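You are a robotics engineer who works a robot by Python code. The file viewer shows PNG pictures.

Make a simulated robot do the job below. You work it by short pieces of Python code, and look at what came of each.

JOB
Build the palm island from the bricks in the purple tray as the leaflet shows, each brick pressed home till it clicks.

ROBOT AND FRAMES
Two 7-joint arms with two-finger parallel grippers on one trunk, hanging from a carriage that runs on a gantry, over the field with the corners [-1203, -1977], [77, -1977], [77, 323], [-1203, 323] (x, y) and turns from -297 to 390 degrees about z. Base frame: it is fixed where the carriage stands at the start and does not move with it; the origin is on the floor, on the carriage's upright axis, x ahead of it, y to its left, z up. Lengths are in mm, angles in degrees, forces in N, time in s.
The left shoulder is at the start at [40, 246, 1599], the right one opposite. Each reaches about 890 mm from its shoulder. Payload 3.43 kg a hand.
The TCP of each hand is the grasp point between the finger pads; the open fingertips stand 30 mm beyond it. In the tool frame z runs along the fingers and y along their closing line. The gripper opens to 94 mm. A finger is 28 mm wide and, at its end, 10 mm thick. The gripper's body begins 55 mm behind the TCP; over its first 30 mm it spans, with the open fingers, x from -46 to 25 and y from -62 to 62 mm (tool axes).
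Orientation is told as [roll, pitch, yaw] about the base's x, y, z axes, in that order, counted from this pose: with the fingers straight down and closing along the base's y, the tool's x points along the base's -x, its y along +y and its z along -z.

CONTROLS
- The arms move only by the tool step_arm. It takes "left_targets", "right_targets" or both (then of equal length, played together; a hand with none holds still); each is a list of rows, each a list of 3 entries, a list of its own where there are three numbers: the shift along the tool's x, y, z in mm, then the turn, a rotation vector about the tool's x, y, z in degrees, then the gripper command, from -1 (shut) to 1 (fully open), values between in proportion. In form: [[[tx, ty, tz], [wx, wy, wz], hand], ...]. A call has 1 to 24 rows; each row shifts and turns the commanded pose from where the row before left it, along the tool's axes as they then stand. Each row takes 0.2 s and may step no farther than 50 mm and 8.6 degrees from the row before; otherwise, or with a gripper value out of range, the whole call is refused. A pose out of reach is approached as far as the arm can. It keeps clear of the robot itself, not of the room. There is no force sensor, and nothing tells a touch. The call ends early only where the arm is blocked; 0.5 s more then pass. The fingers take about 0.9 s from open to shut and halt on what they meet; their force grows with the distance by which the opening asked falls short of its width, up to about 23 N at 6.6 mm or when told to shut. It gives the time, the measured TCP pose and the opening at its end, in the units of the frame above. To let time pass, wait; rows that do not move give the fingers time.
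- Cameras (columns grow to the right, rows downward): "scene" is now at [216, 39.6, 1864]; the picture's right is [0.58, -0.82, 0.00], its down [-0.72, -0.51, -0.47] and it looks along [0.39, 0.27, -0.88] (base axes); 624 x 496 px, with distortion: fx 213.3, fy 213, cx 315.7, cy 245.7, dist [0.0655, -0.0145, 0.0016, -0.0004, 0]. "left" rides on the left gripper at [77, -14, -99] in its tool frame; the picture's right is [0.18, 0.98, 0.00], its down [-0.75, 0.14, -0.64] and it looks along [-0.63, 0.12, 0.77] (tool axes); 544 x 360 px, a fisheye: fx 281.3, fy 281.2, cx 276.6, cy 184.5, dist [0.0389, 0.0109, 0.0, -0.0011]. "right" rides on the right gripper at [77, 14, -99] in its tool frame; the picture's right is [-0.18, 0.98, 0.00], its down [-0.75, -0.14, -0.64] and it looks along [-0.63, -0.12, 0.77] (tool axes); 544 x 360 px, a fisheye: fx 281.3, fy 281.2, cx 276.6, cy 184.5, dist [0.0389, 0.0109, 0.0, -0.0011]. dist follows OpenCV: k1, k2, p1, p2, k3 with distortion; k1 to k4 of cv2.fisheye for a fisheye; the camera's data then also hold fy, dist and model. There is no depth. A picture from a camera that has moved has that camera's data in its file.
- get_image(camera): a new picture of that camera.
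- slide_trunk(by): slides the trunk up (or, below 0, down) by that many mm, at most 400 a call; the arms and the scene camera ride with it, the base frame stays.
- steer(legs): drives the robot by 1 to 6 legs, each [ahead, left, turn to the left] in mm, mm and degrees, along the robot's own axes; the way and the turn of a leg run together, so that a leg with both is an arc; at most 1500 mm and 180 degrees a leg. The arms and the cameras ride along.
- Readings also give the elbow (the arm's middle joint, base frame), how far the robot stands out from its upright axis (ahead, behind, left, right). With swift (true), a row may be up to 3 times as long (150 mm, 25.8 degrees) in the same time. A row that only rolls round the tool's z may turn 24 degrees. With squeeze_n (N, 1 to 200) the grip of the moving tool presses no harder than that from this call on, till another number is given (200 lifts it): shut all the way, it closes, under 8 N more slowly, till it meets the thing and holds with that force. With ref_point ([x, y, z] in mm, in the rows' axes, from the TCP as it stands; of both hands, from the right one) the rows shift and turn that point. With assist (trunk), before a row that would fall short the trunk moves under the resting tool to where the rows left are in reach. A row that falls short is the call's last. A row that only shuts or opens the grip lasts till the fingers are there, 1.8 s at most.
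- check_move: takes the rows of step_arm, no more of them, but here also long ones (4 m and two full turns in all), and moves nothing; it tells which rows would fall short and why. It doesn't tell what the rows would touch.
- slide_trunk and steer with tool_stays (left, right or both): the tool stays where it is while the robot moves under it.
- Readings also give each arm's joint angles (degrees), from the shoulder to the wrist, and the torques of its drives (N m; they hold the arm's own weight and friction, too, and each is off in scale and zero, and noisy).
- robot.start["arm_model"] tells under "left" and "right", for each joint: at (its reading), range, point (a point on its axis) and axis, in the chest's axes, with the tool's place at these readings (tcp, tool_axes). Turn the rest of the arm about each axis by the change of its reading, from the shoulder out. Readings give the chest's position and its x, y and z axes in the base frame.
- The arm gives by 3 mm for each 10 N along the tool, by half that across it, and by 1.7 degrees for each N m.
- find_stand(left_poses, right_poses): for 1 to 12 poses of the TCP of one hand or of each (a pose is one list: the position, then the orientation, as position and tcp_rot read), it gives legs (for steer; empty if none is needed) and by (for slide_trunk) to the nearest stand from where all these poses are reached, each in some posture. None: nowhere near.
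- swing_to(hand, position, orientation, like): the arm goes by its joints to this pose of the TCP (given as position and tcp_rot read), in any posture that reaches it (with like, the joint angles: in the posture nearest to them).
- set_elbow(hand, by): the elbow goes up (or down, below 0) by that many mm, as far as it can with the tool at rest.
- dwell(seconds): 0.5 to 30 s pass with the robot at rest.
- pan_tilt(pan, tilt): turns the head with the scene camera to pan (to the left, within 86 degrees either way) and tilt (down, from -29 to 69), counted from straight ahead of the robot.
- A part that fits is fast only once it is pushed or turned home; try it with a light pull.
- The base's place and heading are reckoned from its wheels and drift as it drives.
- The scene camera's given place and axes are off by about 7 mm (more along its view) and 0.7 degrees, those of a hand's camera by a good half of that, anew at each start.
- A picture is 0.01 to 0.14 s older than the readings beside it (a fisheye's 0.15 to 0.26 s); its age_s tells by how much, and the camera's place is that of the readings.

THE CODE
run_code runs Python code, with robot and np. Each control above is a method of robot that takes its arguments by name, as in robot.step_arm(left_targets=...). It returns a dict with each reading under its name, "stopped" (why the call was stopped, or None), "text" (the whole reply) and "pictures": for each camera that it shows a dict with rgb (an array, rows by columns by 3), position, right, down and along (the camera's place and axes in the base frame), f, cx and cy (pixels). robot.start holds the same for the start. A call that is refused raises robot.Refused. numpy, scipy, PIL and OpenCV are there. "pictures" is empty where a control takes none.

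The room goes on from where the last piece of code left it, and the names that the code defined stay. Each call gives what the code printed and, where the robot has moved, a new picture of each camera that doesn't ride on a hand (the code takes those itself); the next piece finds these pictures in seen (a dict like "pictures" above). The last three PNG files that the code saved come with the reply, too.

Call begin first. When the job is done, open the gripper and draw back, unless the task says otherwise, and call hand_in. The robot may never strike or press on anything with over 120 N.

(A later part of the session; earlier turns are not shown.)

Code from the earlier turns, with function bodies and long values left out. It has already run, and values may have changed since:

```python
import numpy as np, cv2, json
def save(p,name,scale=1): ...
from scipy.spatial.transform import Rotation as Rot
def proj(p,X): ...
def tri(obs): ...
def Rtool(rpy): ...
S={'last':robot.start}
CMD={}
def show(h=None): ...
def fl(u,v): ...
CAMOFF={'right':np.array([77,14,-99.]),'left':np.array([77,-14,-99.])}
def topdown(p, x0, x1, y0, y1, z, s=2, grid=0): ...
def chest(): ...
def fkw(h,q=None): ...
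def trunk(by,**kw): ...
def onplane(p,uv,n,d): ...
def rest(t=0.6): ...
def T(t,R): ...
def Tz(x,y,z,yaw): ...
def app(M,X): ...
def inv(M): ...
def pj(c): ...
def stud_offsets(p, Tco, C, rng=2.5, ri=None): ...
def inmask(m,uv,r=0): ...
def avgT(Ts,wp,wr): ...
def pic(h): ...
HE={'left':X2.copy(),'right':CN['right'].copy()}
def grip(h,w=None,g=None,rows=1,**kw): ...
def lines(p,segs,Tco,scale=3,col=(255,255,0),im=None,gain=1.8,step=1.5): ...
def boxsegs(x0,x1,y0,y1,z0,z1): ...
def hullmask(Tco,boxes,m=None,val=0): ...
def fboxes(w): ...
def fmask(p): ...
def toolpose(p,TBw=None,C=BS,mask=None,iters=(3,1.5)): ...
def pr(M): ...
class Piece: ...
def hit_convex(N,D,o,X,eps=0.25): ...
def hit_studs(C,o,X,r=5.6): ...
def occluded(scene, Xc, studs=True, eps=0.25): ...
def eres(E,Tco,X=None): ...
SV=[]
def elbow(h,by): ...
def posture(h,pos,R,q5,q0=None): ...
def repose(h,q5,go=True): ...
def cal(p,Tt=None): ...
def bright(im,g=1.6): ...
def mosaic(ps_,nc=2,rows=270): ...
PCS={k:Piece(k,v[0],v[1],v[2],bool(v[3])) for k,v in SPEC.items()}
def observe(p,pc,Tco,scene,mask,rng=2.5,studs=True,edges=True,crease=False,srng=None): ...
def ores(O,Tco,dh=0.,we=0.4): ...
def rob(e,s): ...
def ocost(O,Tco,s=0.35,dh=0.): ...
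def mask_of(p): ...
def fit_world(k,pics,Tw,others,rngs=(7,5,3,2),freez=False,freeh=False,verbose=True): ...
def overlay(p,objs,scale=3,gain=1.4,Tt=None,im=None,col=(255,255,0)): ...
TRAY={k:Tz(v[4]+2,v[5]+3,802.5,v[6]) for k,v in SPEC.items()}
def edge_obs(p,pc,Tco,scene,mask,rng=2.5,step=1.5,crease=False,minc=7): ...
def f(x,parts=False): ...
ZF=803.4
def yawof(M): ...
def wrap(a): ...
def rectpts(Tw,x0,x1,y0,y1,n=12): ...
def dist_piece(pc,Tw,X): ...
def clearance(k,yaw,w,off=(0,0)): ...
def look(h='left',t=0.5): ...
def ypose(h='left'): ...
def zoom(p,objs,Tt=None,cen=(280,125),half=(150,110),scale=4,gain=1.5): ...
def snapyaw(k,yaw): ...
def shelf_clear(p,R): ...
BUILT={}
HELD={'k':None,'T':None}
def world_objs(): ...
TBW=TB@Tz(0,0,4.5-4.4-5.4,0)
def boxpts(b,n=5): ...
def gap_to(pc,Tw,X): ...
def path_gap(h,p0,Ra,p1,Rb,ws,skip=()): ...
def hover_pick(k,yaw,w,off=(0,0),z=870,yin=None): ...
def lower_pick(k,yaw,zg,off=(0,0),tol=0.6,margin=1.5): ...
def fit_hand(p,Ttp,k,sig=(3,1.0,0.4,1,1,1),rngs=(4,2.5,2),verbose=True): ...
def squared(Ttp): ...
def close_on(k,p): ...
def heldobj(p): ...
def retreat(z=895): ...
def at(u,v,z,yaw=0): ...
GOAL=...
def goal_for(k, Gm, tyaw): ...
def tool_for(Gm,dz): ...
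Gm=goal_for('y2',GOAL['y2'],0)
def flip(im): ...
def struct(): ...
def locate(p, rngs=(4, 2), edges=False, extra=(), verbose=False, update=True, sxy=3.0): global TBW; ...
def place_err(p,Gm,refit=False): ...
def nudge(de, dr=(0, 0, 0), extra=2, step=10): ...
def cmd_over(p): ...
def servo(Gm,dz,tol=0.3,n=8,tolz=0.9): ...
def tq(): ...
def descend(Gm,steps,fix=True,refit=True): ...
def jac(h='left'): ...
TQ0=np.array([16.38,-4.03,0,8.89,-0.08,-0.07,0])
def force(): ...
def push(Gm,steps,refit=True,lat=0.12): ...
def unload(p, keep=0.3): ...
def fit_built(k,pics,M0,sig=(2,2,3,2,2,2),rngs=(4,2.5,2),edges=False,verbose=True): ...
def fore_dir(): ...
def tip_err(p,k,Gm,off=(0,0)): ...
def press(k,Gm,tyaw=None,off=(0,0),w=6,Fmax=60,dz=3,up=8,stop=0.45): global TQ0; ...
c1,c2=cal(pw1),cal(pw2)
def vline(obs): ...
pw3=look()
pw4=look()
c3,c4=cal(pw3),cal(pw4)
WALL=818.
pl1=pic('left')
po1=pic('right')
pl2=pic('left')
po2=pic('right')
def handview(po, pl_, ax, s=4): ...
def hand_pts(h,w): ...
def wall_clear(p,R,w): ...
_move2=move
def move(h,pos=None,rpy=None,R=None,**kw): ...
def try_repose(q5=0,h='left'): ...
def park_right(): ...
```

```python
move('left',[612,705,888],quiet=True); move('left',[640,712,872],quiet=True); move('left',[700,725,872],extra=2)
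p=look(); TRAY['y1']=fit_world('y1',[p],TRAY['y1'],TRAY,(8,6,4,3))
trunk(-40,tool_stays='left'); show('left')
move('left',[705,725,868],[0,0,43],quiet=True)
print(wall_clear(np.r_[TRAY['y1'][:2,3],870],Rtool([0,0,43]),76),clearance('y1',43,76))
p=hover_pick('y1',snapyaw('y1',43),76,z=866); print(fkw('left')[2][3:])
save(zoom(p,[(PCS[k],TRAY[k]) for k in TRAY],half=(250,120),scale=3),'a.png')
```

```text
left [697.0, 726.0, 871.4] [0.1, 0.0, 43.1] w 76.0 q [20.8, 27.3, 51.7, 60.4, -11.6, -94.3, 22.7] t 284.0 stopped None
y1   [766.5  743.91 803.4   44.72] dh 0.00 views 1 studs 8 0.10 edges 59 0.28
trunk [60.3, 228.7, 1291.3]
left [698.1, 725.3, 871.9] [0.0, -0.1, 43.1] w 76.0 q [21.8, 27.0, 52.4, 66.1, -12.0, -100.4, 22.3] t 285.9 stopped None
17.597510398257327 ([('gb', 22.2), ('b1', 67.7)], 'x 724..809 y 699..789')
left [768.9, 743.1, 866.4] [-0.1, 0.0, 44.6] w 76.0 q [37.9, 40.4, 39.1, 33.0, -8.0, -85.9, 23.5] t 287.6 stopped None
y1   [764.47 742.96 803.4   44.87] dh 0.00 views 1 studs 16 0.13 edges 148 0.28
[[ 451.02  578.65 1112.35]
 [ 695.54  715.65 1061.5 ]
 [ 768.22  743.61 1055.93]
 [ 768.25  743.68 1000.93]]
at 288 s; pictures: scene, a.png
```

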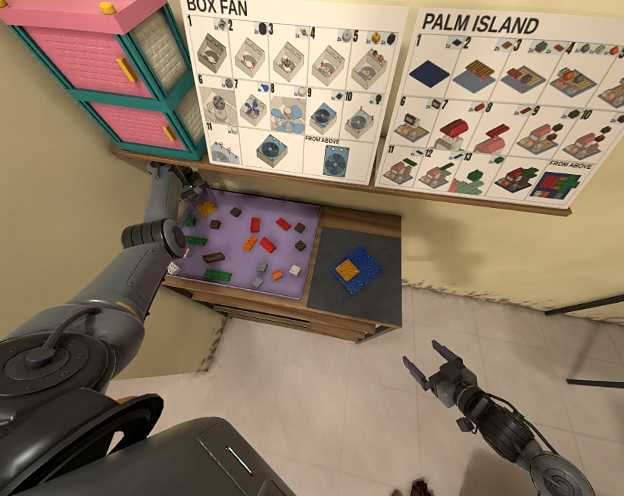

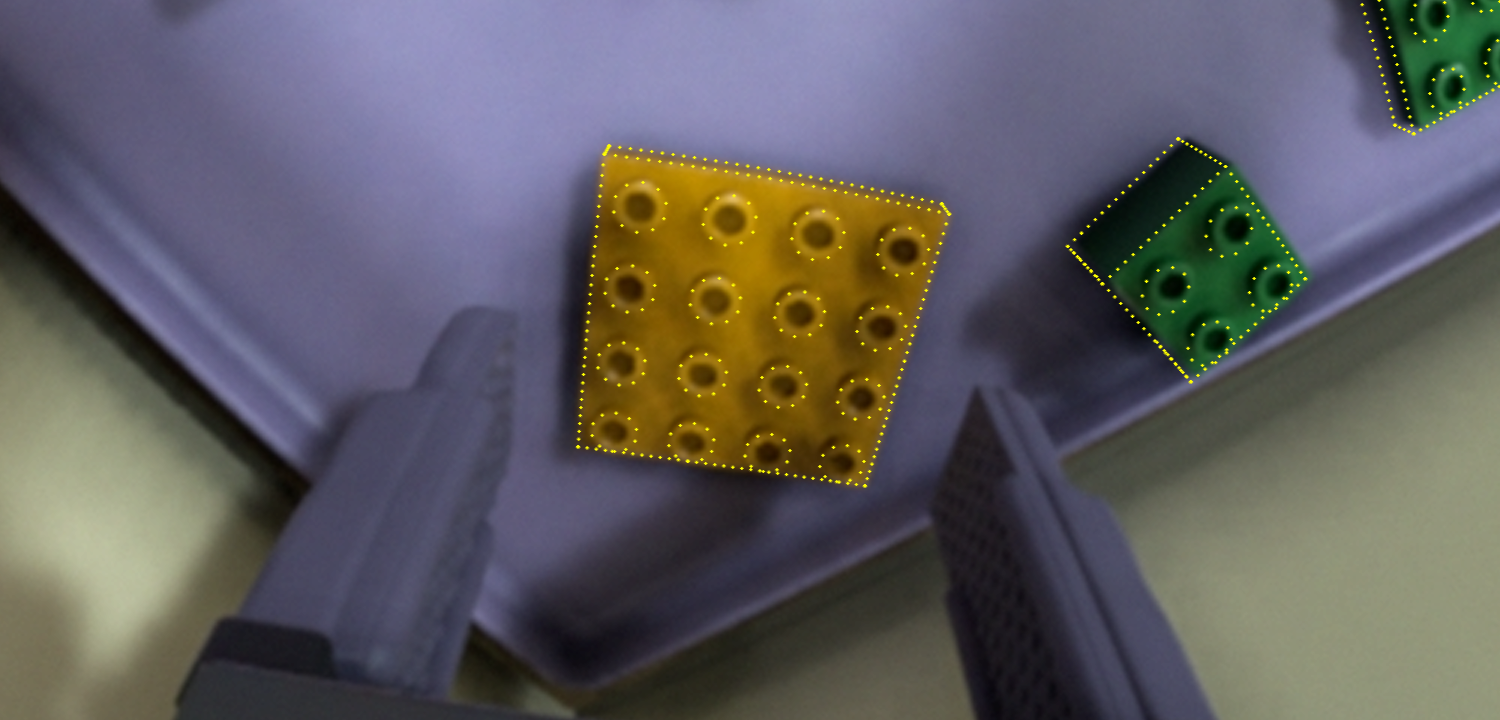

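```python
save(bright(topdown(cal(p),660,880,680,830,ZF,4,20)),'b.png')
p=lower_pick('y1',44.8,1.8,tol=0.8)
p=close_on('y1',p)
move('left',CMD['left'][0]+[0,0,12],step=8,margin=None,quiet=True)
move('left',CMD['left'][0]+[-5,-8,14],step=10,extra=2,margin=None); p=look()
HELD['T']=fit_hand(p,HELD['T0'],'y1')
save(zoom(p,heldobj(p),half=(200,120),scale=3),'a.png')
```

```text
y1   [765.32 743.1  803.4   44.82] dh 0.00 views 1 studs 16 0.14 edges 139 0.37
  err [ 0.42  0.25 -0.54] 0.14 tilt [-0.06  0.01]
before [-0.48 -0.09 32.34]
width 62.8
62.8
in hand [-0.73  0.43 32.13] turn [ 0.   -0.46  0.08] moved [-0.24  0.43 -0.21] studs 14 0.11 edges 80 0.32
left [758.8, 732.8, 862.1] [-0.1, 0.0, 44.6] w 62.8 q [33.6, 37.0, 42.0, 40.7, -8.6, -89.0, 24.2] t 293.6 stopped None
in hand [-0.67  0.44 32.09] turn [-0.05 -0.39  0.04] moved [-0.19  0.44 -0.25] studs 14 0.12 edges 80 0.37
at 294 s; pictures: scene, b.png, a.png
```

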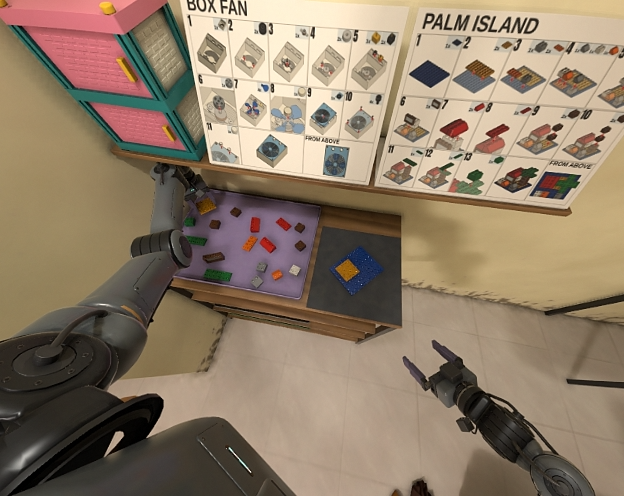

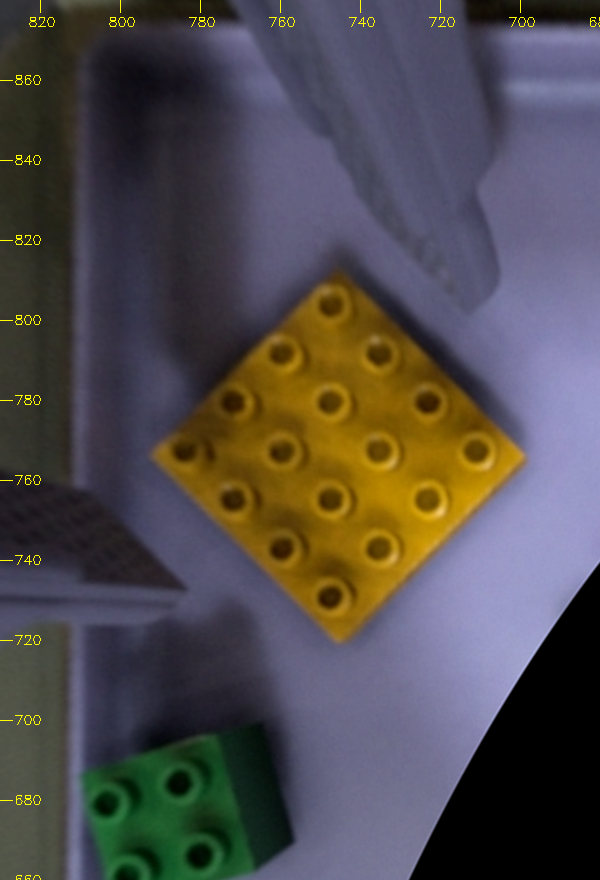

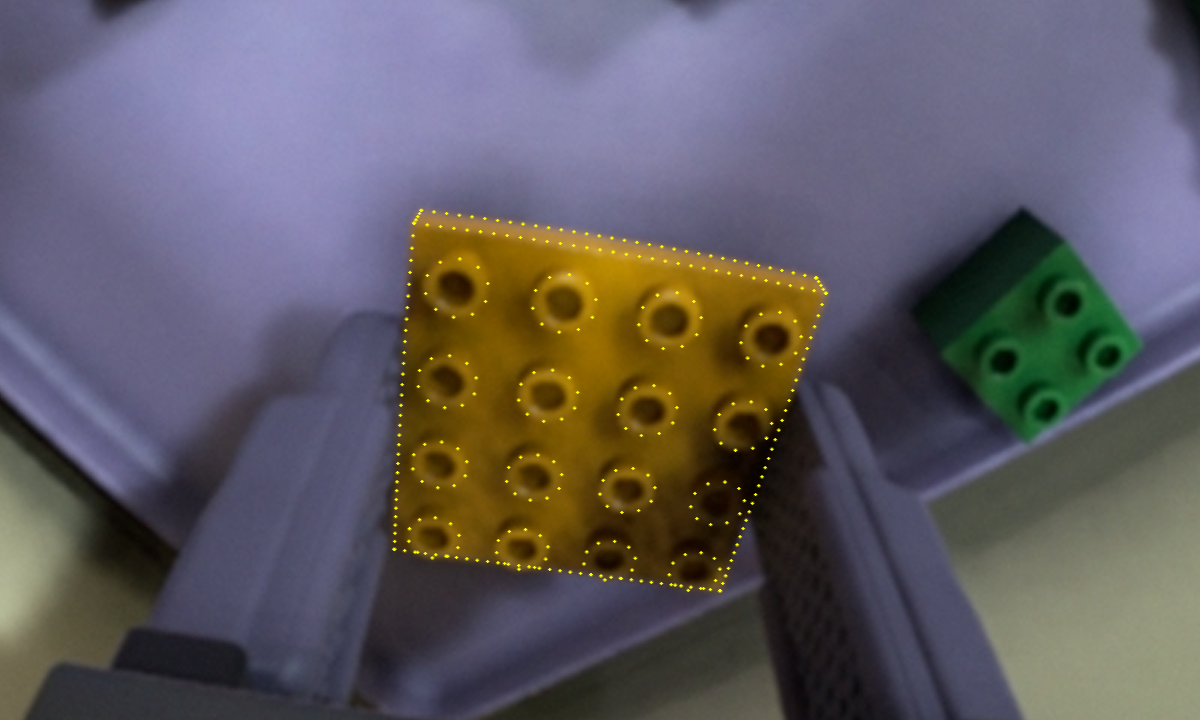

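```python
move('left',[745,727,866],margin=2,quiet=True); move('left',[640,712,870],quiet=True); move('left',[612,705,886],quiet=True)
trunk(90)
move('left',[600,560,930],[0,0,15],quiet=True)
def carry(Gm,dz=12,z=None):
    P,rpy=tool_for(Gm,dz); z=max(890,P[2]+10) if z is None else z
    if P[0]>612:
        move('left',[605,P[1],z],[0,0,rpy[2]],quiet=True); try_repose(0)
        move('left',[608,P[1],888],quiet=True); move('left',[min(P[0],632),P[1],872],quiet=True)
        move('left',[P[0],P[1],max(P[2],865)],quiet=True)
    else:
        move('left',[P[0],P[1],z],[0,0,rpy[2]],quiet=True); try_repose(0)
    move('left',P,extra=2,margin=0.0); p=look()
    HELD['T']=fit_hand(p,HELD['T0'],HELD['k']); locate(p,verbose=True); return p
def built_objs(): return [(pc,TBW@M) for pc,M in struct()]
Gm=goal_for('y1',GOAL['y1'],0)
move('left',[590,250,915],[0,0,-25],quiet=True)
p=carry(Gm)
save(zoom(p,heldobj(p)+built_objs(),half=(200,120),scale=3),'a.png')
```

```text
trunk [60.4, 229.7, 1376.7]
Traceback (most recent call last):
  File "code58", line 4, in <module>
    move('left',[600,560,930],[0,0,15],quiet=True)
    ~~~~^^^^^^^^^^^^^^^^^^^^^^^^^^^^^^^^^^^^^^^^^^
  File "code55", line 19, in move
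    return _move2(h,p1,R=Rb,**kw)
  File "code42", line 45, in move
    return _move(h,p1,R=Rb,**kw)
  File "code18", line 13, in move
    if 'every row is in reach' not in t: raise RuntimeError('check: '+t)
                                         ^^^^^^^^^^^^^^^^^^^^^^^^^^^^^^^
RuntimeError: check: left hand would fall short: row 2, 3, 4 (row 2: the arm would meet the robot's body; short by 35.0 mm and 7.0 degrees; another posture of the arm reaches the last pose; with assist the robot looks for a place from which the rows are in reach)
at 299 s; pictures: scene
```

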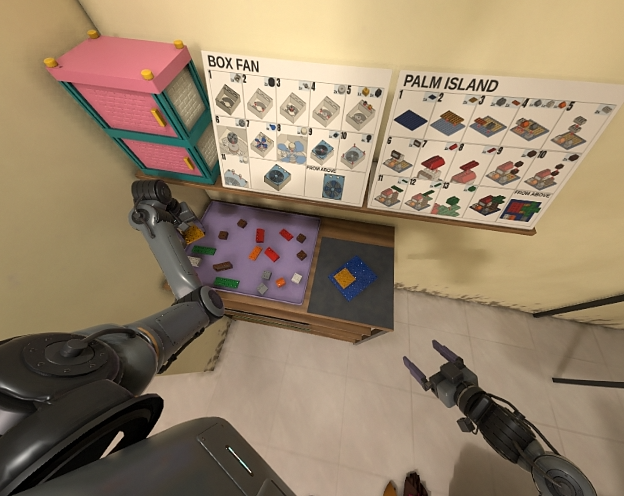

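```python
trunk(25); move('left',[610,700,900],[0,0,44],quiet=True)
move('left',[600,560,900],[0,0,15],quiet=True)
def carry(Gm,dz=12,z=None):
    P,rpy=tool_for(Gm,dz); z=max(890,P[2]+10) if z is None else z
    if P[0]>612:
        move('left',[605,P[1],z],[0,0,rpy[2]],quiet=True); try_repose(0)
        move('left',[608,P[1],888],quiet=True); move('left',[min(P[0],632),P[1],872],quiet=True)
        move('left',[P[0],P[1],max(P[2],865)],quiet=True)
    else:
        move('left',[P[0],P[1],z],[0,0,rpy[2]],quiet=True); try_repose(0)
    move('left',P,extra=2,margin=0.0); p=look()
    HELD['T']=fit_hand(p,HELD['T0'],HELD['k']); locate(p,verbose=True); return p
def built_objs(): return [(pc,TBW@M) for pc,M in struct()]
Gm=goal_for('y1',GOAL['y1'],0)
move('left',[590,250,900],[0,0,-25],quiet=True)
p=carry(Gm,14)
save(zoom(p,heldobj(p)+built_objs(),half=(200,120),scale=3),'a.png')
```

```text
trunk [60.8, 228.2, 1403.7]
like [ 26.09  -7.71 -15.31  61.79  -0.   -88.91  -0.28] err 0.0 elbow [ 335.89  315.57 1118.1 ] dev [-0.01 -3.49 -0.03] [5.86 0.01 2.11]
left [605.4, 76.2, 890.3] [0.2, -0.1, -42.1] w 62.8 q [26.4, -7.3, -14.9, 61.7, -5.2, -88.9, 4.1] t 308.4 stopped None
left [633.5, 75.3, 854.3] [0.2, -0.1, -42.1] w 62.8 q [33.4, -7.5, -13.2, 45.3, -5.2, -79.3, 2.7] t 311.0 stopped None
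in hand [-0.65  0.27 31.78] turn [-0.24 -0.19 -0.12] moved [-0.16  0.27 -0.56] studs 14 0.07 edges 68 0.44
locate n 23 rms 0.08 d [ 0.11 -0.51  0.41 -0.01 -0.   -0.05] sd [0.07 0.08 0.15 0.06]
at 311 s; pictures: scene, a.png
```

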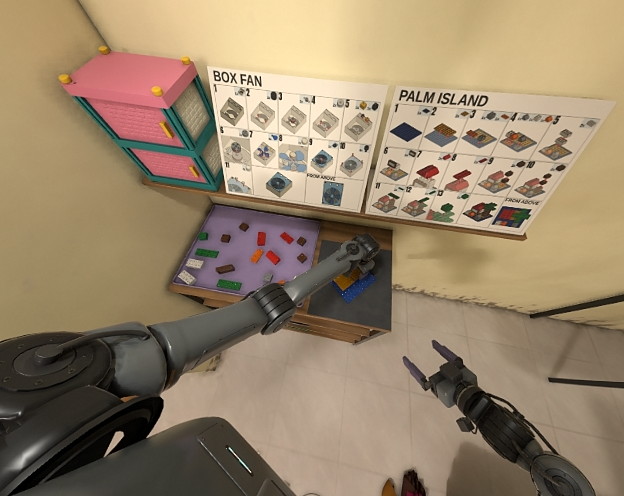

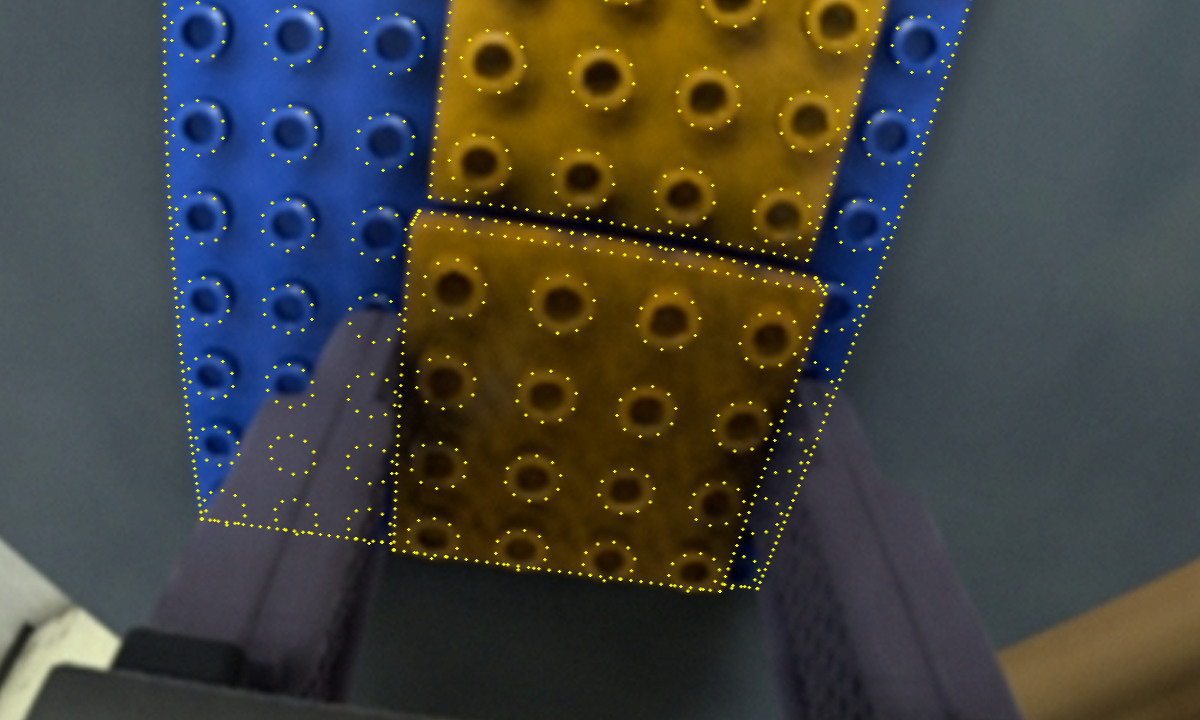

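```python
def servo(Gm,dz,bias=(0,0),tol=0.3,n=8,tolz=0.9,verbose=True):
    for it in range(n):
        p=look(); e,r=place_err(p,Gm)
        ee=e-[bias[0],bias[1],dz]; done=np.hypot(*ee[:2])<tol and abs(ee[2])<tolz and np.abs(r).max()<0.35
        if verbose and (done or it==n-1 or it==0): print('  servo',it,'e',e,'r',r,'n',p['n'],'rms %.2f'%p['rms'])
        if p['n']<4: raise RuntimeError('too few studs')
        if done: break
        if it<n-1: nudge(-ee*np.where(np.abs(ee)>[.15,.15,.5],1,0),-r*np.where(np.abs(r)>.17,.9,0))
    return p,e,r
def seat(Gm,p,Fmax=12,dz=1.5,nmax=14,bias=(0,0),home=0.5):
    # lower onto the studs; correct sideways while free, cancel side force once touching
    global TQ0
    TQ0=tq(); e,r=place_err(p,Gm); F=np.zeros(3); fd=fore_dir()
    for it in range(nmax):
        if F[2]>-3: ee=e[:2]-(np.array(bias) if e[2]>5.5 else 0); d=-ee*(np.abs(ee)>.25)*.8; s=dz
        else: s=2.5; d=-.1*F[:2]-.25*s*fd[:2]
        nudge([d[0],d[1],-s],step=3); p=look(); e,r=place_err(p,Gm,True); F=force()
        print('  e',e,'r',r,'over %.1f'%cmd_over(p),'held',HELD['T'][:3,3],'F',F)
        if -F[2]>Fmax or (e[2]<home and -F[2]>5) or cmd_over(p)<-22: break
    return p,e,r
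def unload(p,keep=0.0):
    # undo the pressing travel, then trim the side force
    over=cmd_over(p); fd=fore_dir(); side=TBW[:3,:3].T@(p['Tv'][:3,3]-CMD['left'][0])
    nudge([side[0],side[1],-over-keep],step=4)
def release(k,Gm,w,up=14):
    grip('left',w,rows=2); HELD['k']=None
    move('left',CMD['left'][0]+[0,0,up],step=7,extra=2,margin=None,quiet=True,check=False); p=look(); locate(p,extra=[(PCS[k],Gm)])
    d=fit_built(k,[p],Gm,rngs=(5,3,2),verbose=False); d2=fit_built(k,[p],Gm,sig=(.05,.05,5,2,2,.05),rngs=(5,3,2)); print('  free fit',d); return p,d2
p,e,r=servo(Gm,8,(0.4,0))
p,e,r=seat(Gm,p,bias=(.4,0))
```

```text
servo 0 e [-0.56 -0.34 14.29] r [ 0.39 -0.27  0.  ] n 23 rms 0.10
  servo 1 e [ 0.48 -0.28  8.44] r [-0.    0.1   0.02] n 24 rms 0.08
  e [1.02 0.43 7.36] r [0.05 0.17 0.01] over -0.8 held [-0.6   0.26 31.71] F [-0.05  0.14 -0.19]
  e [0.84 0.54 5.67] r [0.14 0.14 0.05] over -0.5 held [-0.55  0.27 31.63] F [0.04 0.3  0.09]
  e [ 0.17 -0.28  4.59] r [0.09 0.17 0.05] over -0.9 held [-0.51  0.27 31.56] F [0.19 0.14 0.22]
  e [0.07 0.01 3.71] r [0.18 0.25 0.15] over -1.4 held [-0.46  0.26 31.51] F [ 0.27  0.05 -0.43]
  e [ 0.06 -0.01  3.58] r [0.21 0.28 0.13] over -2.7 held [-0.43  0.25 31.46] F [ 2.46  0.56 -5.12]
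  e [ 0.03 -0.01  3.48] r [0.22 0.28 0.13] over -5.1 held [-0.41  0.25 31.43] F [ 3.51  1.78 -9.73]
  e [ 0.01 -0.02  3.41] r [0.25 0.31 0.13] over -7.5 held [-0.38  0.25 31.4 ] F [  4.82   1.1  -14.33]
at 322 s; pictures: scene
```

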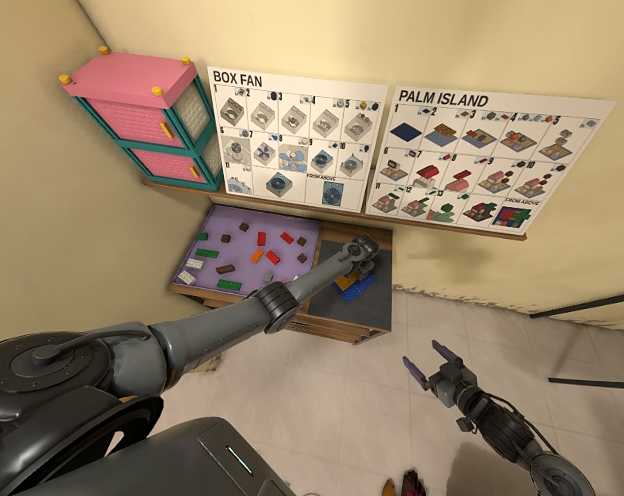

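```python
def place_err(p,Gm,refit=False):
    if refit: HELD['T']=fit_hand(p,HELD['Th'],HELD['k'],sig=(2,.5,.2,.5,1,.5),rngs=(3,2),verbose=False)
    Tb=locate(p); M=Tb@HELD['T']
    e=M[:3,3]-Gm[:3,3]; r=Rot.from_matrix(M[:3,:3]@Gm[:3,:3].T).as_rotvec(degrees=True); return e,r
_carry=carry
def carry(*a,**k):
    p=_carry(*a,**k); HELD['Th']=HELD['T'].copy(); return p
unload(p); rest(); print(force())
p,d=release('y1',Gm,72,16)
log=press('y1',Gm,dz=4)
def verify(k,Gm,w=80):
    grip('left',w); p=look(); locate(p,extra=[(PCS[k],Gm)] if k not in BUILT else ()); d=fit_built(k,[p],Gm,sig=(.05,.05,5,2,2,.05)); return p,d
p,d=verify('y1',Gm)
save(zoom(p,built_objs()+[(PCS['y1'],TBW@Gm)],half=(200,120),scale=3),'a.png')
```

```text
[-0.04  0.14  0.64]
y1 offset [ 0.   -0.01  3.39 -0.15  0.4   0.01] sd [0.05 0.04 0.15 0.3  0.3  0.05] studs 16 0.10
  free fit [ 0.04 -0.02  3.33 -0.16  0.35  0.04]
  tip [-0.28  0.45  4.66]
  tip [-0.26  0.44  3.35] over -3.9 F [ 2.43  0.68 -5.62] n 34
  tip [-0.25  0.47  3.18] over -7.7 F [  7.38   0.37 -18.41] n 34
  tip [-0.27  0.46  3.09] over -11.6 F [  6.68   1.15 -23.28] n 34
  tip [-0.26  0.46  2.88] over -15.4 F [  8.98   1.48 -32.31] n 34
  tip [-0.29  0.46  2.74] over -19.3 F [  9.48   2.64 -39.85] n 34
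  tip [-0.29  0.45 -0.09] over -20.4 F [  7.15   1.45 -40.83] n 34
  unloaded tip [-1.76  0.35  1.38] [ 0.1   0.1  -0.34]
y1 offset [ 0.   -0.01  0.06 -0.04  0.18  0.01] sd [0.05 0.04 0.15 0.3  0.3  0.05] studs 16 0.08
at 344 s; pictures: scene, a.png
```

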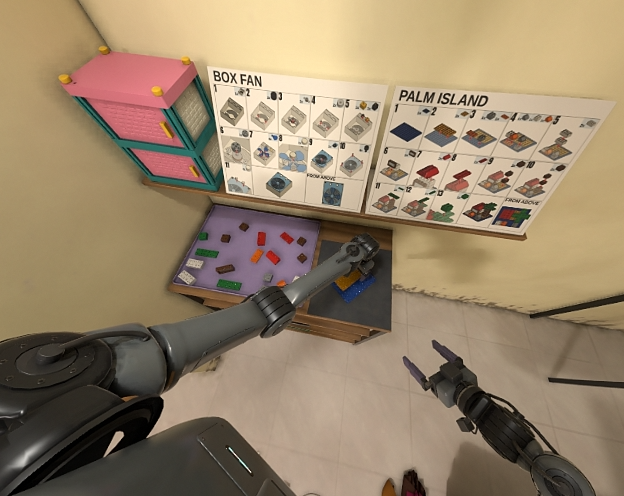

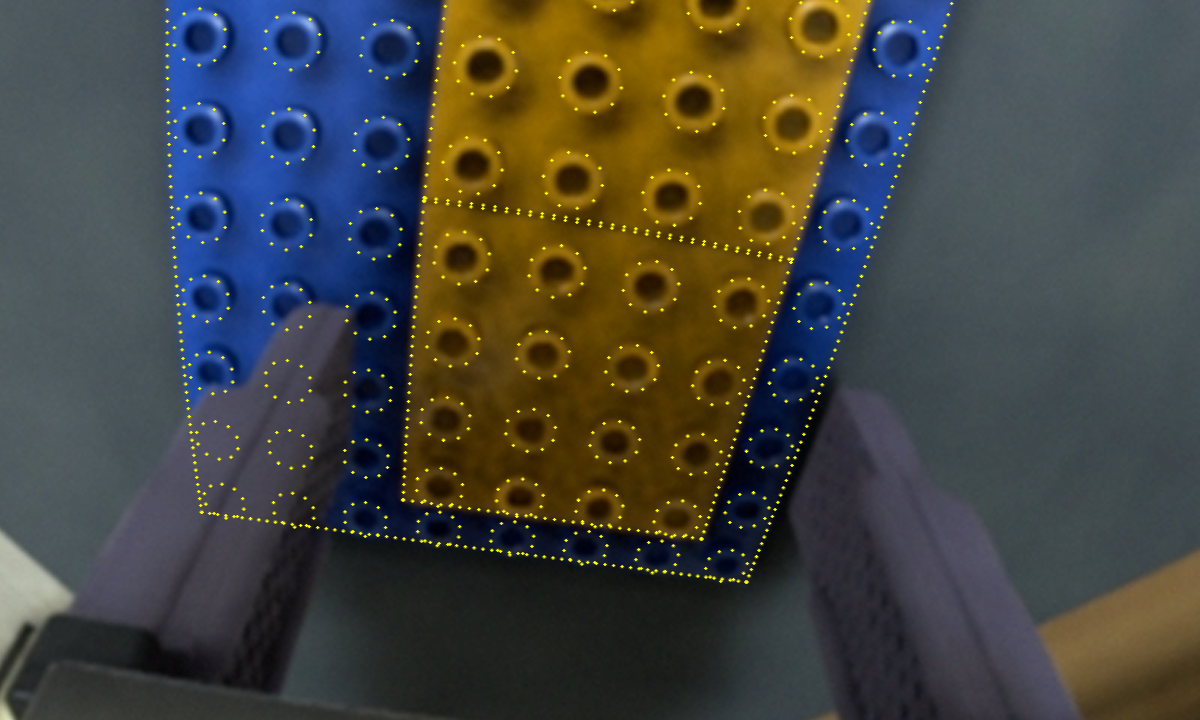

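```python
BUILT['y1']=Gm.copy()
def retreat(z=895):
    c=CMD['left'][0]
    if c[0]>640 or (c[0]>612 and c[2]<868): move('left',[c[0],c[1],max(c[2],868)],quiet=True,margin=0)
    c=CMD['left'][0]
    if c[0]>634: move('left',[632,c[1],min(c[2],872)],quiet=True)
    c=CMD['left'][0]
    if c[0]>612: move('left',[608,c[1],888],quiet=True)
    c=CMD['left'][0]
    if c[2]<z: move('left',[c[0],c[1],z],quiet=True,margin=0)
def hover_pick(k,yaw,w,off=(0,0),z=870,yin=None):
    t=app(Tz(*TRAY[k][:3,3],yaw),[off[0],off[1],0])
    if t[0]>612:
        if CMD['left'][0][0]<614:
            yy=t[1] if yin is None else yin
            move('left',[608,yy,max(CMD['left'][0][2],888)],[0,0,yaw],g=w/47-1,quiet=True); try_repose(0)
            if CMD['left'][0][2]>888: move('left',[608,yy,888],quiet=True)
            move('left',[min(632,t[0]),yy,z],quiet=True)
    else: move('left',[t[0],t[1],max(CMD['left'][0][2],z)],[0,0,yaw],g=w/47-1,quiet=True); try_repose(0)
    move('left',[t[0],t[1],z],[0,0,yaw],g=w/47-1,extra=2,margin=1.5); p=look()
    TRAY[k]=fit_world(k,[p],TRAY[k],TRAY,(7,5,3,2.5)); return p
def lift(dz=30):
    c=CMD['left'][0]; z=c[2]+dz
    if c[0]>612: z=min(z,870)
    move('left',[c[0],c[1],z],step=12,extra=2,margin=None,quiet=True); p=look(); HELD['T']=fit_hand(p,HELD['T0'],HELD['k']); return p
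def tray_objs(): return [(PCS[k],TRAY[k]) for k in TRAY]
retreat(); move('left',[580,250,900],[0,0,-20],quiet=True)
p=hover_pick('gry',-4.5,44)
p=lower_pick('gry',-4.5,8,tol=0.8); im1=zoom(p,tray_objs(),half=(130,110),scale=3)
p=close_on('gry',p); p=lift(35)
save(np.hstack([im1,zoom(p,heldobj(p),half=(130,110),scale=3)]),'a.png')
```

```text
left [538.3, 429.8, 868.3] [-0.1, -0.1, -4.5] w 44.6 q [-8.5, -3.0, 21.5, 102.8, 6.8, -93.8, -8.4] t 349.5 stopped None
gry  [542.38 430.36 803.4   -4.87] dh 0.00 views 1 studs 4 0.08 edges 20 0.22
gry  [541.38 430.39 803.4   -5.19] dh 0.00 views 1 studs 4 0.06 edges 33 0.26
  err [-0.7   0.12 -0.62] -0.27 tilt [-0.11  0.  ]
before [ 0.71  0.13 38.62]
width 30.6
30.6
in hand [ 0.71  0.   38.62] turn [0. 0. 0.] moved [0. 0. 0.] studs 0 0.00 edges 0 0.00
in hand [ 0.7   0.31 38.63] turn [ 0.27 -0.23  0.07] moved [-0.01  0.31  0.01] studs 1 0.06 edges 29 0.08
at 356 s; pictures: scene, a.png
```

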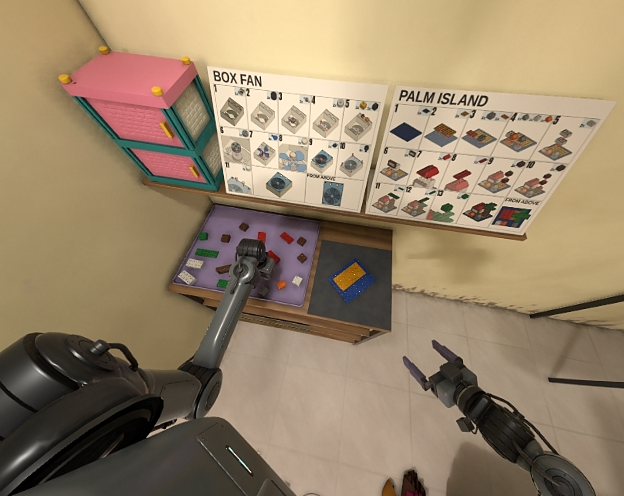

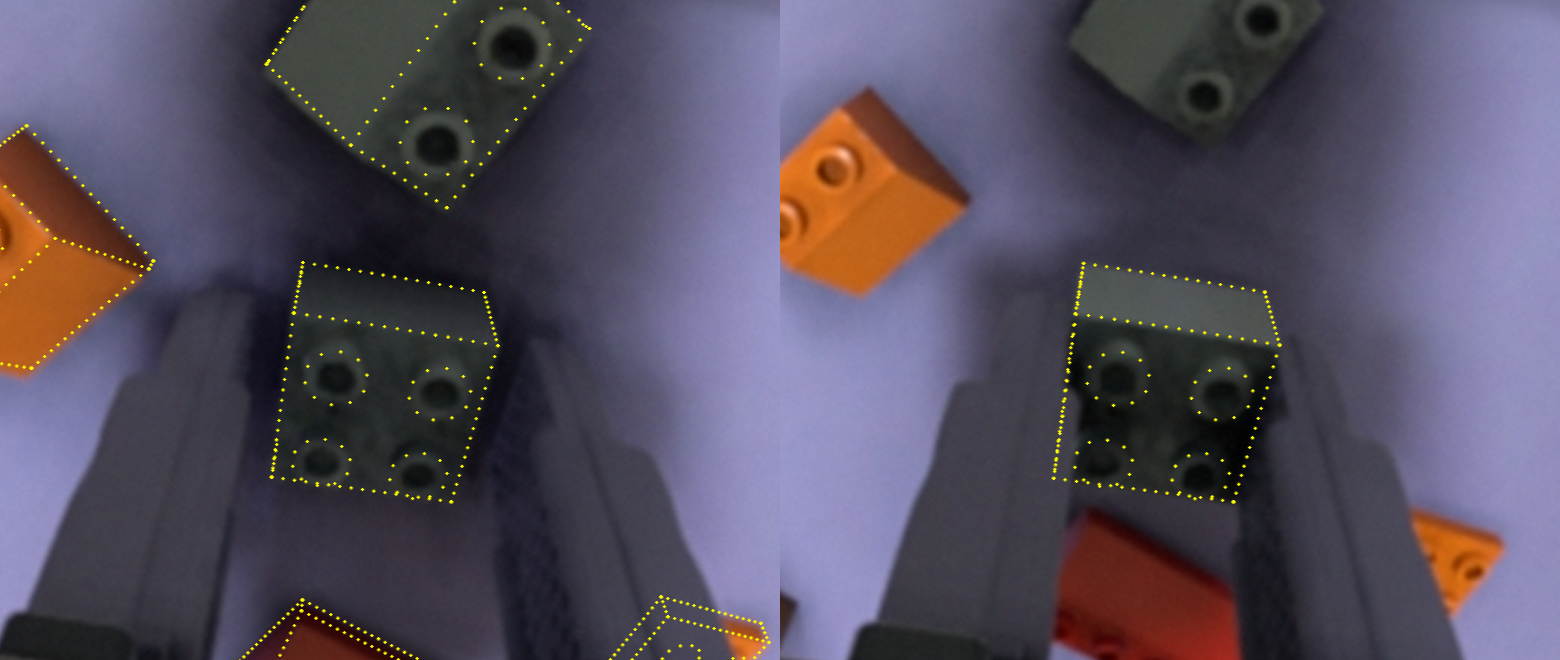

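```python
BN=np.array([[-1,0,0],[1,0,0],[0,-1,0],[0,1,0],[0,0,-1],[0,0,1]],float)
def finger_hides(p,Xc):
    Xe=HE[p['hand']]; X=app(Xe,Xc); o=Xe[:3,3]; a=p['w']/2; out=np.zeros(len(X),bool); B=[(-46,25.5,-64,64,-110,-54.5)]
    for s in(1,-1):
        for b in[(-14.3,14.3,a,a+10.5,0,30.5),(-15,15,a-2.2,a+17,-45,1.5),(-16,16,a-1,a+19,-56,-43)]: B.append((b[0],b[1],min(s*b[2],s*b[3]),max(s*b[2],s*b[3]),b[4],b[5]))
    for b in B: out|=hit_convex(BN,np.array([-b[0],b[1],-b[2],b[3],-b[4],b[5]]),o,X,0)
    return out
FULL=np.ones((360,544),np.uint8)
def observe(p,pc,Tco,scene,mask,rng=2.5,studs=True,edges=True,crease=False,srng=None):
    O=dict(E=None,c=np.zeros((0,3)),u=np.zeros((0,2)),w=np.zeros((0,1)))
    if edges:
        E=edge_obs(p,pc,Tco,scene,mask,rng,crease=crease); O['E']=E if len(E['w']) else None
    if studs:
        a=np.linspace(0,2*np.pi,6,endpoint=False); ring=np.c_[np.cos(a)*4.1,np.sin(a)*4.1,0*a+0.3]
        Xc=app(Tco,(pc.C[:,None]+ring).reshape(-1,3))
        ok=(inmask(FULL,pj(Xc),1)&(Xc[:,2]>20)&~finger_hides(p,Xc)&~occluded([s for s in scene if s[0] is not pc],Xc)).reshape(-1,6).all(1)
        o_=inv(Tco)[:3,3]; dv=o_-pc.C; ok&=dv[:,2]/np.linalg.norm(dv,axis=1)>0.4
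        c=pc.C[ok]
        if len(c):
            o=stud_offsets(p,Tco,c,srng or max(1.5,round(rng*2.4)/4),2.9); g=o[:,2]>0.05
            O['c']=c[g];O['u']=pj(app(Tco,c+np.c_[o[:,:2],np.zeros(len(o))]))[g];O['w']=np.clip(o[g,2]/0.25,0.3,1)[:,None]
    return O
HELD['T']=fit_hand(p,HELD['T0'],'gry')
retreat(905); move('left',[580,250,905],[0,0,-20],quiet=True)
Gm=goal_for('gry',GOAL['gry'],0); p=carry(Gm,12)
save(zoom(p,heldobj(p)+built_objs(),half=(200,120),scale=3),'a.png')
```

```text
in hand [ 0.58  0.31 38.56] turn [-0.04 -0.21  0.76] moved [-0.13  0.31 -0.06] studs 4 0.10 edges 28 0.09
left [604.4, 17.3, 857.5] [-0.1, 0.2, -41.1] w 30.6 q [37.6, -13.6, -16.5, 36.5, 0.7, -76.4, 4.0] t 360.3 stopped None
in hand [ 0.8   0.31 38.45] turn [-0.28  0.49  0.31] moved [ 0.1   0.31 -0.17] studs 4 0.02 edges 28 0.08
locate n 43 rms 0.07 d [-0.23 -0.19  0.1   0.   -0.   -0.03] sd [0.08 0.08 0.14 0.05]
at 361 s; pictures: scene, a.png
```

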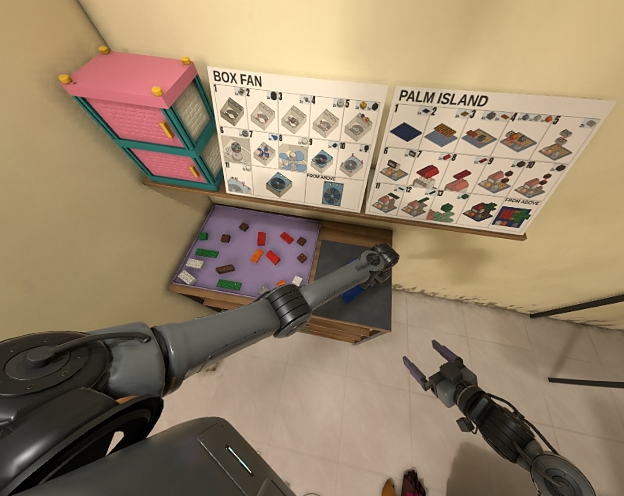

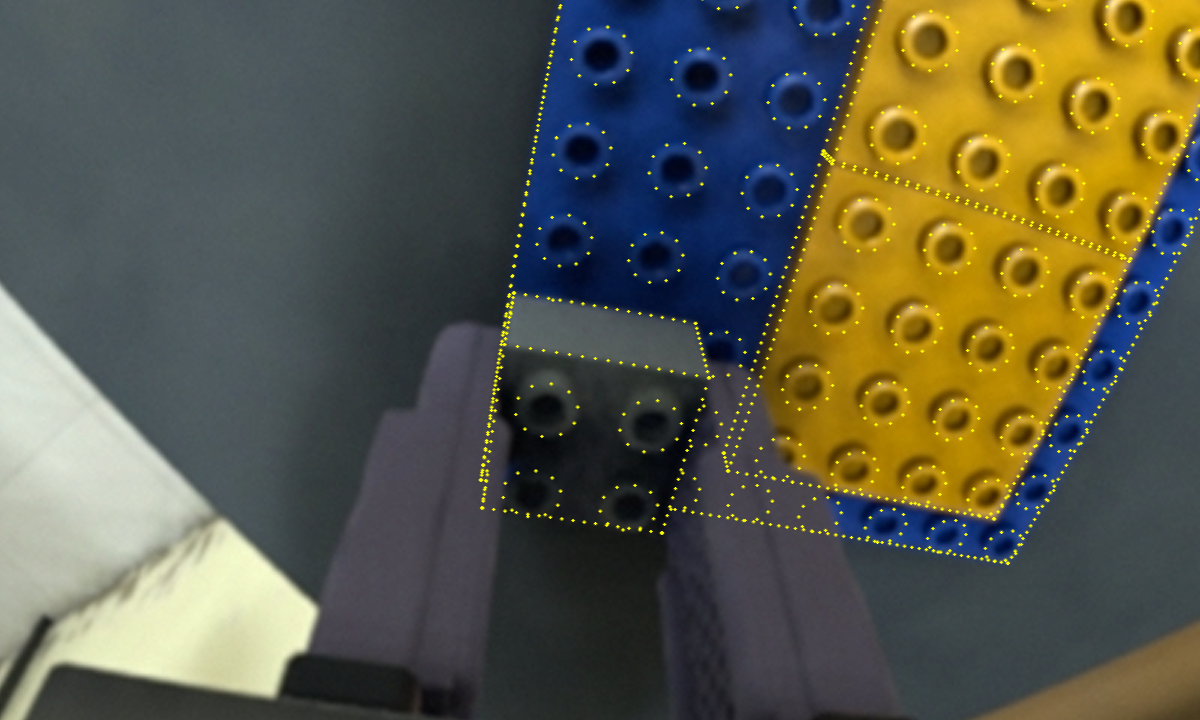

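```python
_fit_hand=fit_hand
def fit_hand(p,Ttp,k,sig=(3,.5,0.35,.3,.5,.2),rngs=(4,2.5,2),verbose=True): return _fit_hand(p,Ttp,k,sig,rngs,verbose)
def squared(Ttp):
    M=T(Ttp[:3,3],np.round(Ttp[:3,:3])); M[1,3]=0.25; return M
HELD['T']=HELD['Th']=fit_hand(p,HELD['T0'],'gry')
p,e,r=servo(Gm,6.5)
p,e,r=seat(Gm,p,Fmax=26)
```

```text
in hand [ 0.75  0.22 38.44] turn [-0.04  0.27  0.06] moved [ 0.04  0.22 -0.18] studs 4 0.12 edges 24 0.14
  servo 0 e [-0.03  0.85 10.44] r [-0.04  0.51  1.01] n 43 rms 0.06
  servo 7 e [0.64 0.16 6.29] r [-0.06  0.52  0.02] n 43 rms 0.06
  e [0.15 0.53 5.73] r [ 0.05  0.79 -0.13] over 0.1 held [ 0.87  0.29 38.43] F [-0.1  -0.19  0.27]
  e [-0.45 -0.32  3.91] r [ 0.09  0.82 -0.13] over 0.4 held [ 0.86  0.3  38.41] F [-0.09  0.07  0.04]
  e [0.23 0.11 2.9 ] r [ 0.08  0.82 -0.07] over -0.1 held [ 0.86  0.29 38.41] F [ 0.51 -0.45  0.23]
  e [0.24 0.14 2.86] r [0.05 0.82 0.  ] over -1.6 held [ 0.87  0.31 38.42] F [ 1.25 -0.07 -2.38]
  e [0.25 0.12 2.69] r [-0.01  0.98 -0.02] over -2.9 held [ 0.87  0.3  38.42] F [ 2.55 -0.03 -4.32]
  e [0.25 0.1  1.25] r [ 0.03  0.78 -0.11] over -3.9 held [ 0.85  0.29 38.4 ] F [ 2.72 -0.13 -8.55]
  e [ 0.25  0.09 -0.32] r [ 0.08  0.79 -0.04] over -4.9 held [ 0.83  0.31 38.41] F [ 2.46 -0.07 -7.82]
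at 378 s; pictures: scene
```

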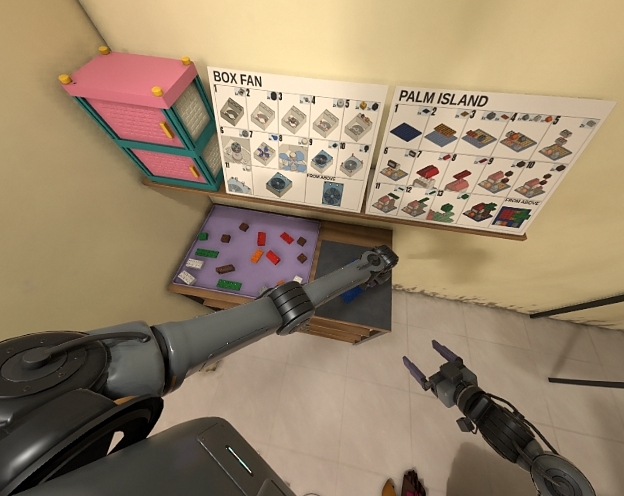

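```python
def firm(Gm,Fto=22,nmax=6):
    fd=fore_dir(); F=force()
    for it in range(nmax):
        s=float(np.clip((Fto+2+F[2])/2.1,1.5,4)); nudge([-.1*F[0]-.25*s*fd[0],-.1*F[1]-.25*s*fd[1],-s],step=3); p=look(); e,r=place_err(p,Gm,True); F=force()
        print('  firm e',e,'over %.1f'%cmd_over(p),'held',HELD['T'][:3,3],'F',F)
        if -F[2]>Fto: break
    return p,e,r
def servo(Gm,dz,bias=(0,0),tol=0.35,n=7,tolz=0.9,verbose=True):
    for it in range(n):
        p=look(); e,r=place_err(p,Gm)
        ee=e-[bias[0],bias[1],dz]; done=np.hypot(*ee[:2])<tol+.04*it and abs(ee[2])<tolz and np.abs(r[:2]).max()<0.6 and abs(r[2])<0.3+.04*it
        if verbose and (done or it==n-1 or it==0): print('  servo',it,'e',e,'r',r,'n',p['n'],'rms %.2f'%p['rms'])
        if p['n']<4: raise RuntimeError('too few studs')
        if done: break
        if it<n-1: nudge(-ee*np.where(np.abs(ee)>[.2,.2,.6],1 if it==0 else .8,0),-r*np.where(np.abs(r)>[.4,.4,.17],.8,0))
    return p,e,r
p,e,r=firm(Gm); unload(p); rest(); print(force())
p,d=release('gry',Gm,42,22)
save(zoom(p,built_objs()+[(PCS['gry'],TBW@Gm)],half=(200,120),scale=3),'a.png')
```

```text
firm e [ 0.32  0.07 -0.49] over -8.7 held [ 0.79  0.27 38.41] F [  3.29  -0.78 -17.18]
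  firm e [ 0.3   0.08 -0.46] over -12.0 held [ 0.81  0.29 38.41] F [  6.7    0.13 -25.54]
[-0.05  0.03  1.12]
gry offset [-0.   -0.    0.16  0.01 -0.17  0.  ] sd [0.05 0.05 0.64 0.35 0.87 0.05] studs 4 0.09
  free fit [-0.14 -0.14  0.34 -0.26 -0.07 -0.01]
at 386 s; pictures: scene, a.png
```

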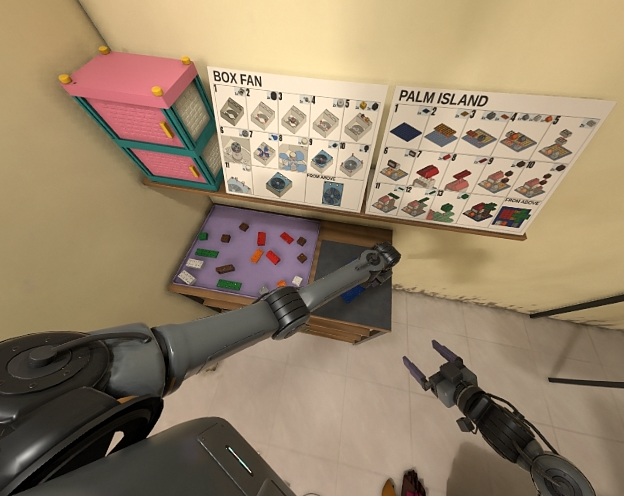

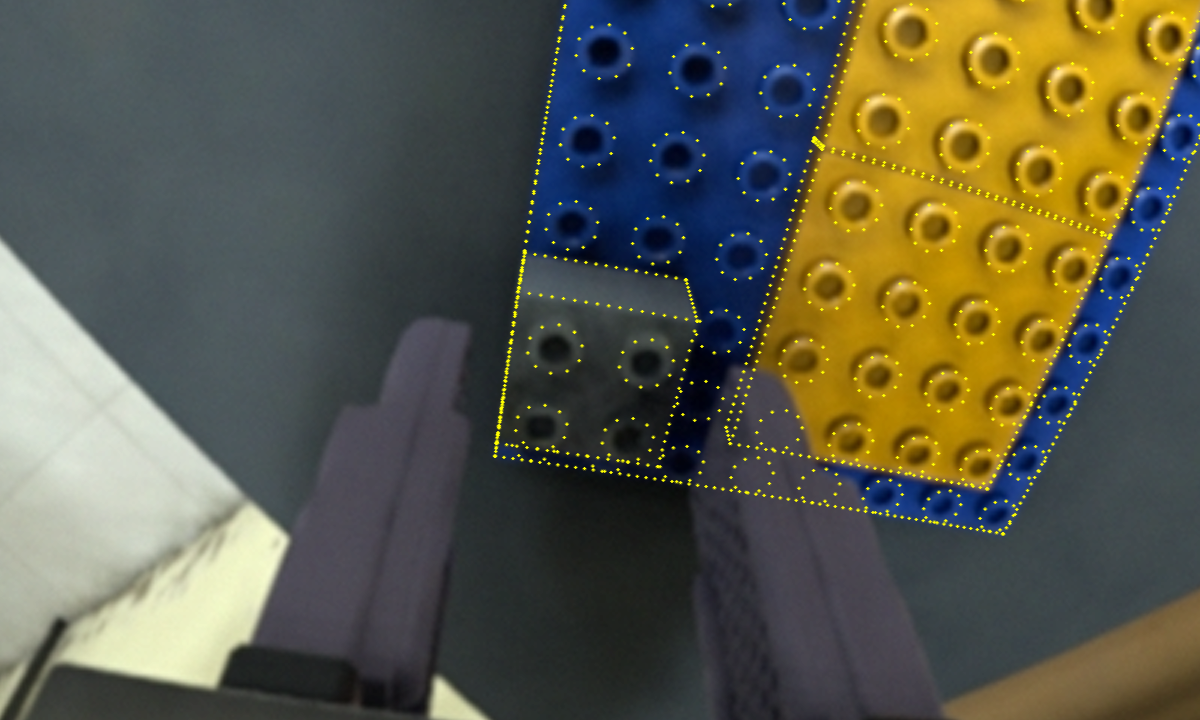

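```python
BUILT['gry']=Gm.copy()
for w,off in((40,0),(40,-4),(42,-4),(42,4)): print(w,off,clearance('op',-14.8,w,(off,0)))
retreat(905); move('left',[580,250,905],[0,0,-20],quiet=True)
p=hover_pick('op',-14.8,40,off=(-2,0))
TRAY['rs2']=fit_world('rs2',[p],TRAY['rs2'],TRAY,(4,3,2.5)); print(clearance('op',-14.8,40,(-2,0)))
save(zoom(p,tray_objs(),half=(200,120),scale=3),'a.png')
```

```text
40 0 ([('rs2', 4.0), ('rs1', 32.4)], 'x 612..654 y 476..542')
40 -4 ([('rs2', 6.7), ('rs1', 36.4)], 'x 608..650 y 477..543')
42 -4 ([('rs2', 6.2), ('rs1', 36.4)], 'x 607..650 y 476..544')
42 4 ([('rs2', 2.6), ('rs1', 28.4)], 'x 615..658 y 474..542')
left [630.9, 508.6, 869.3] [-0.1, 0.1, -15.0] w 39.6 q [6.5, 4.3, 34.4, 85.0, -1.6, -92.9, -23.5] t 392.2 stopped None
op   [632.34 508.72 803.4  -14.68] dh 0.00 views 1 studs 8 0.09 edges 112 0.21
rs2  [634.81 436.37 803.4  147.13] dh 0.00 views 1 studs 3 0.13 edges 68 0.26
([('rs2', 5.3), ('rs1', 34.8)], 'x 609..652 y 477..542')
at 393 s; pictures: scene, a.png
```

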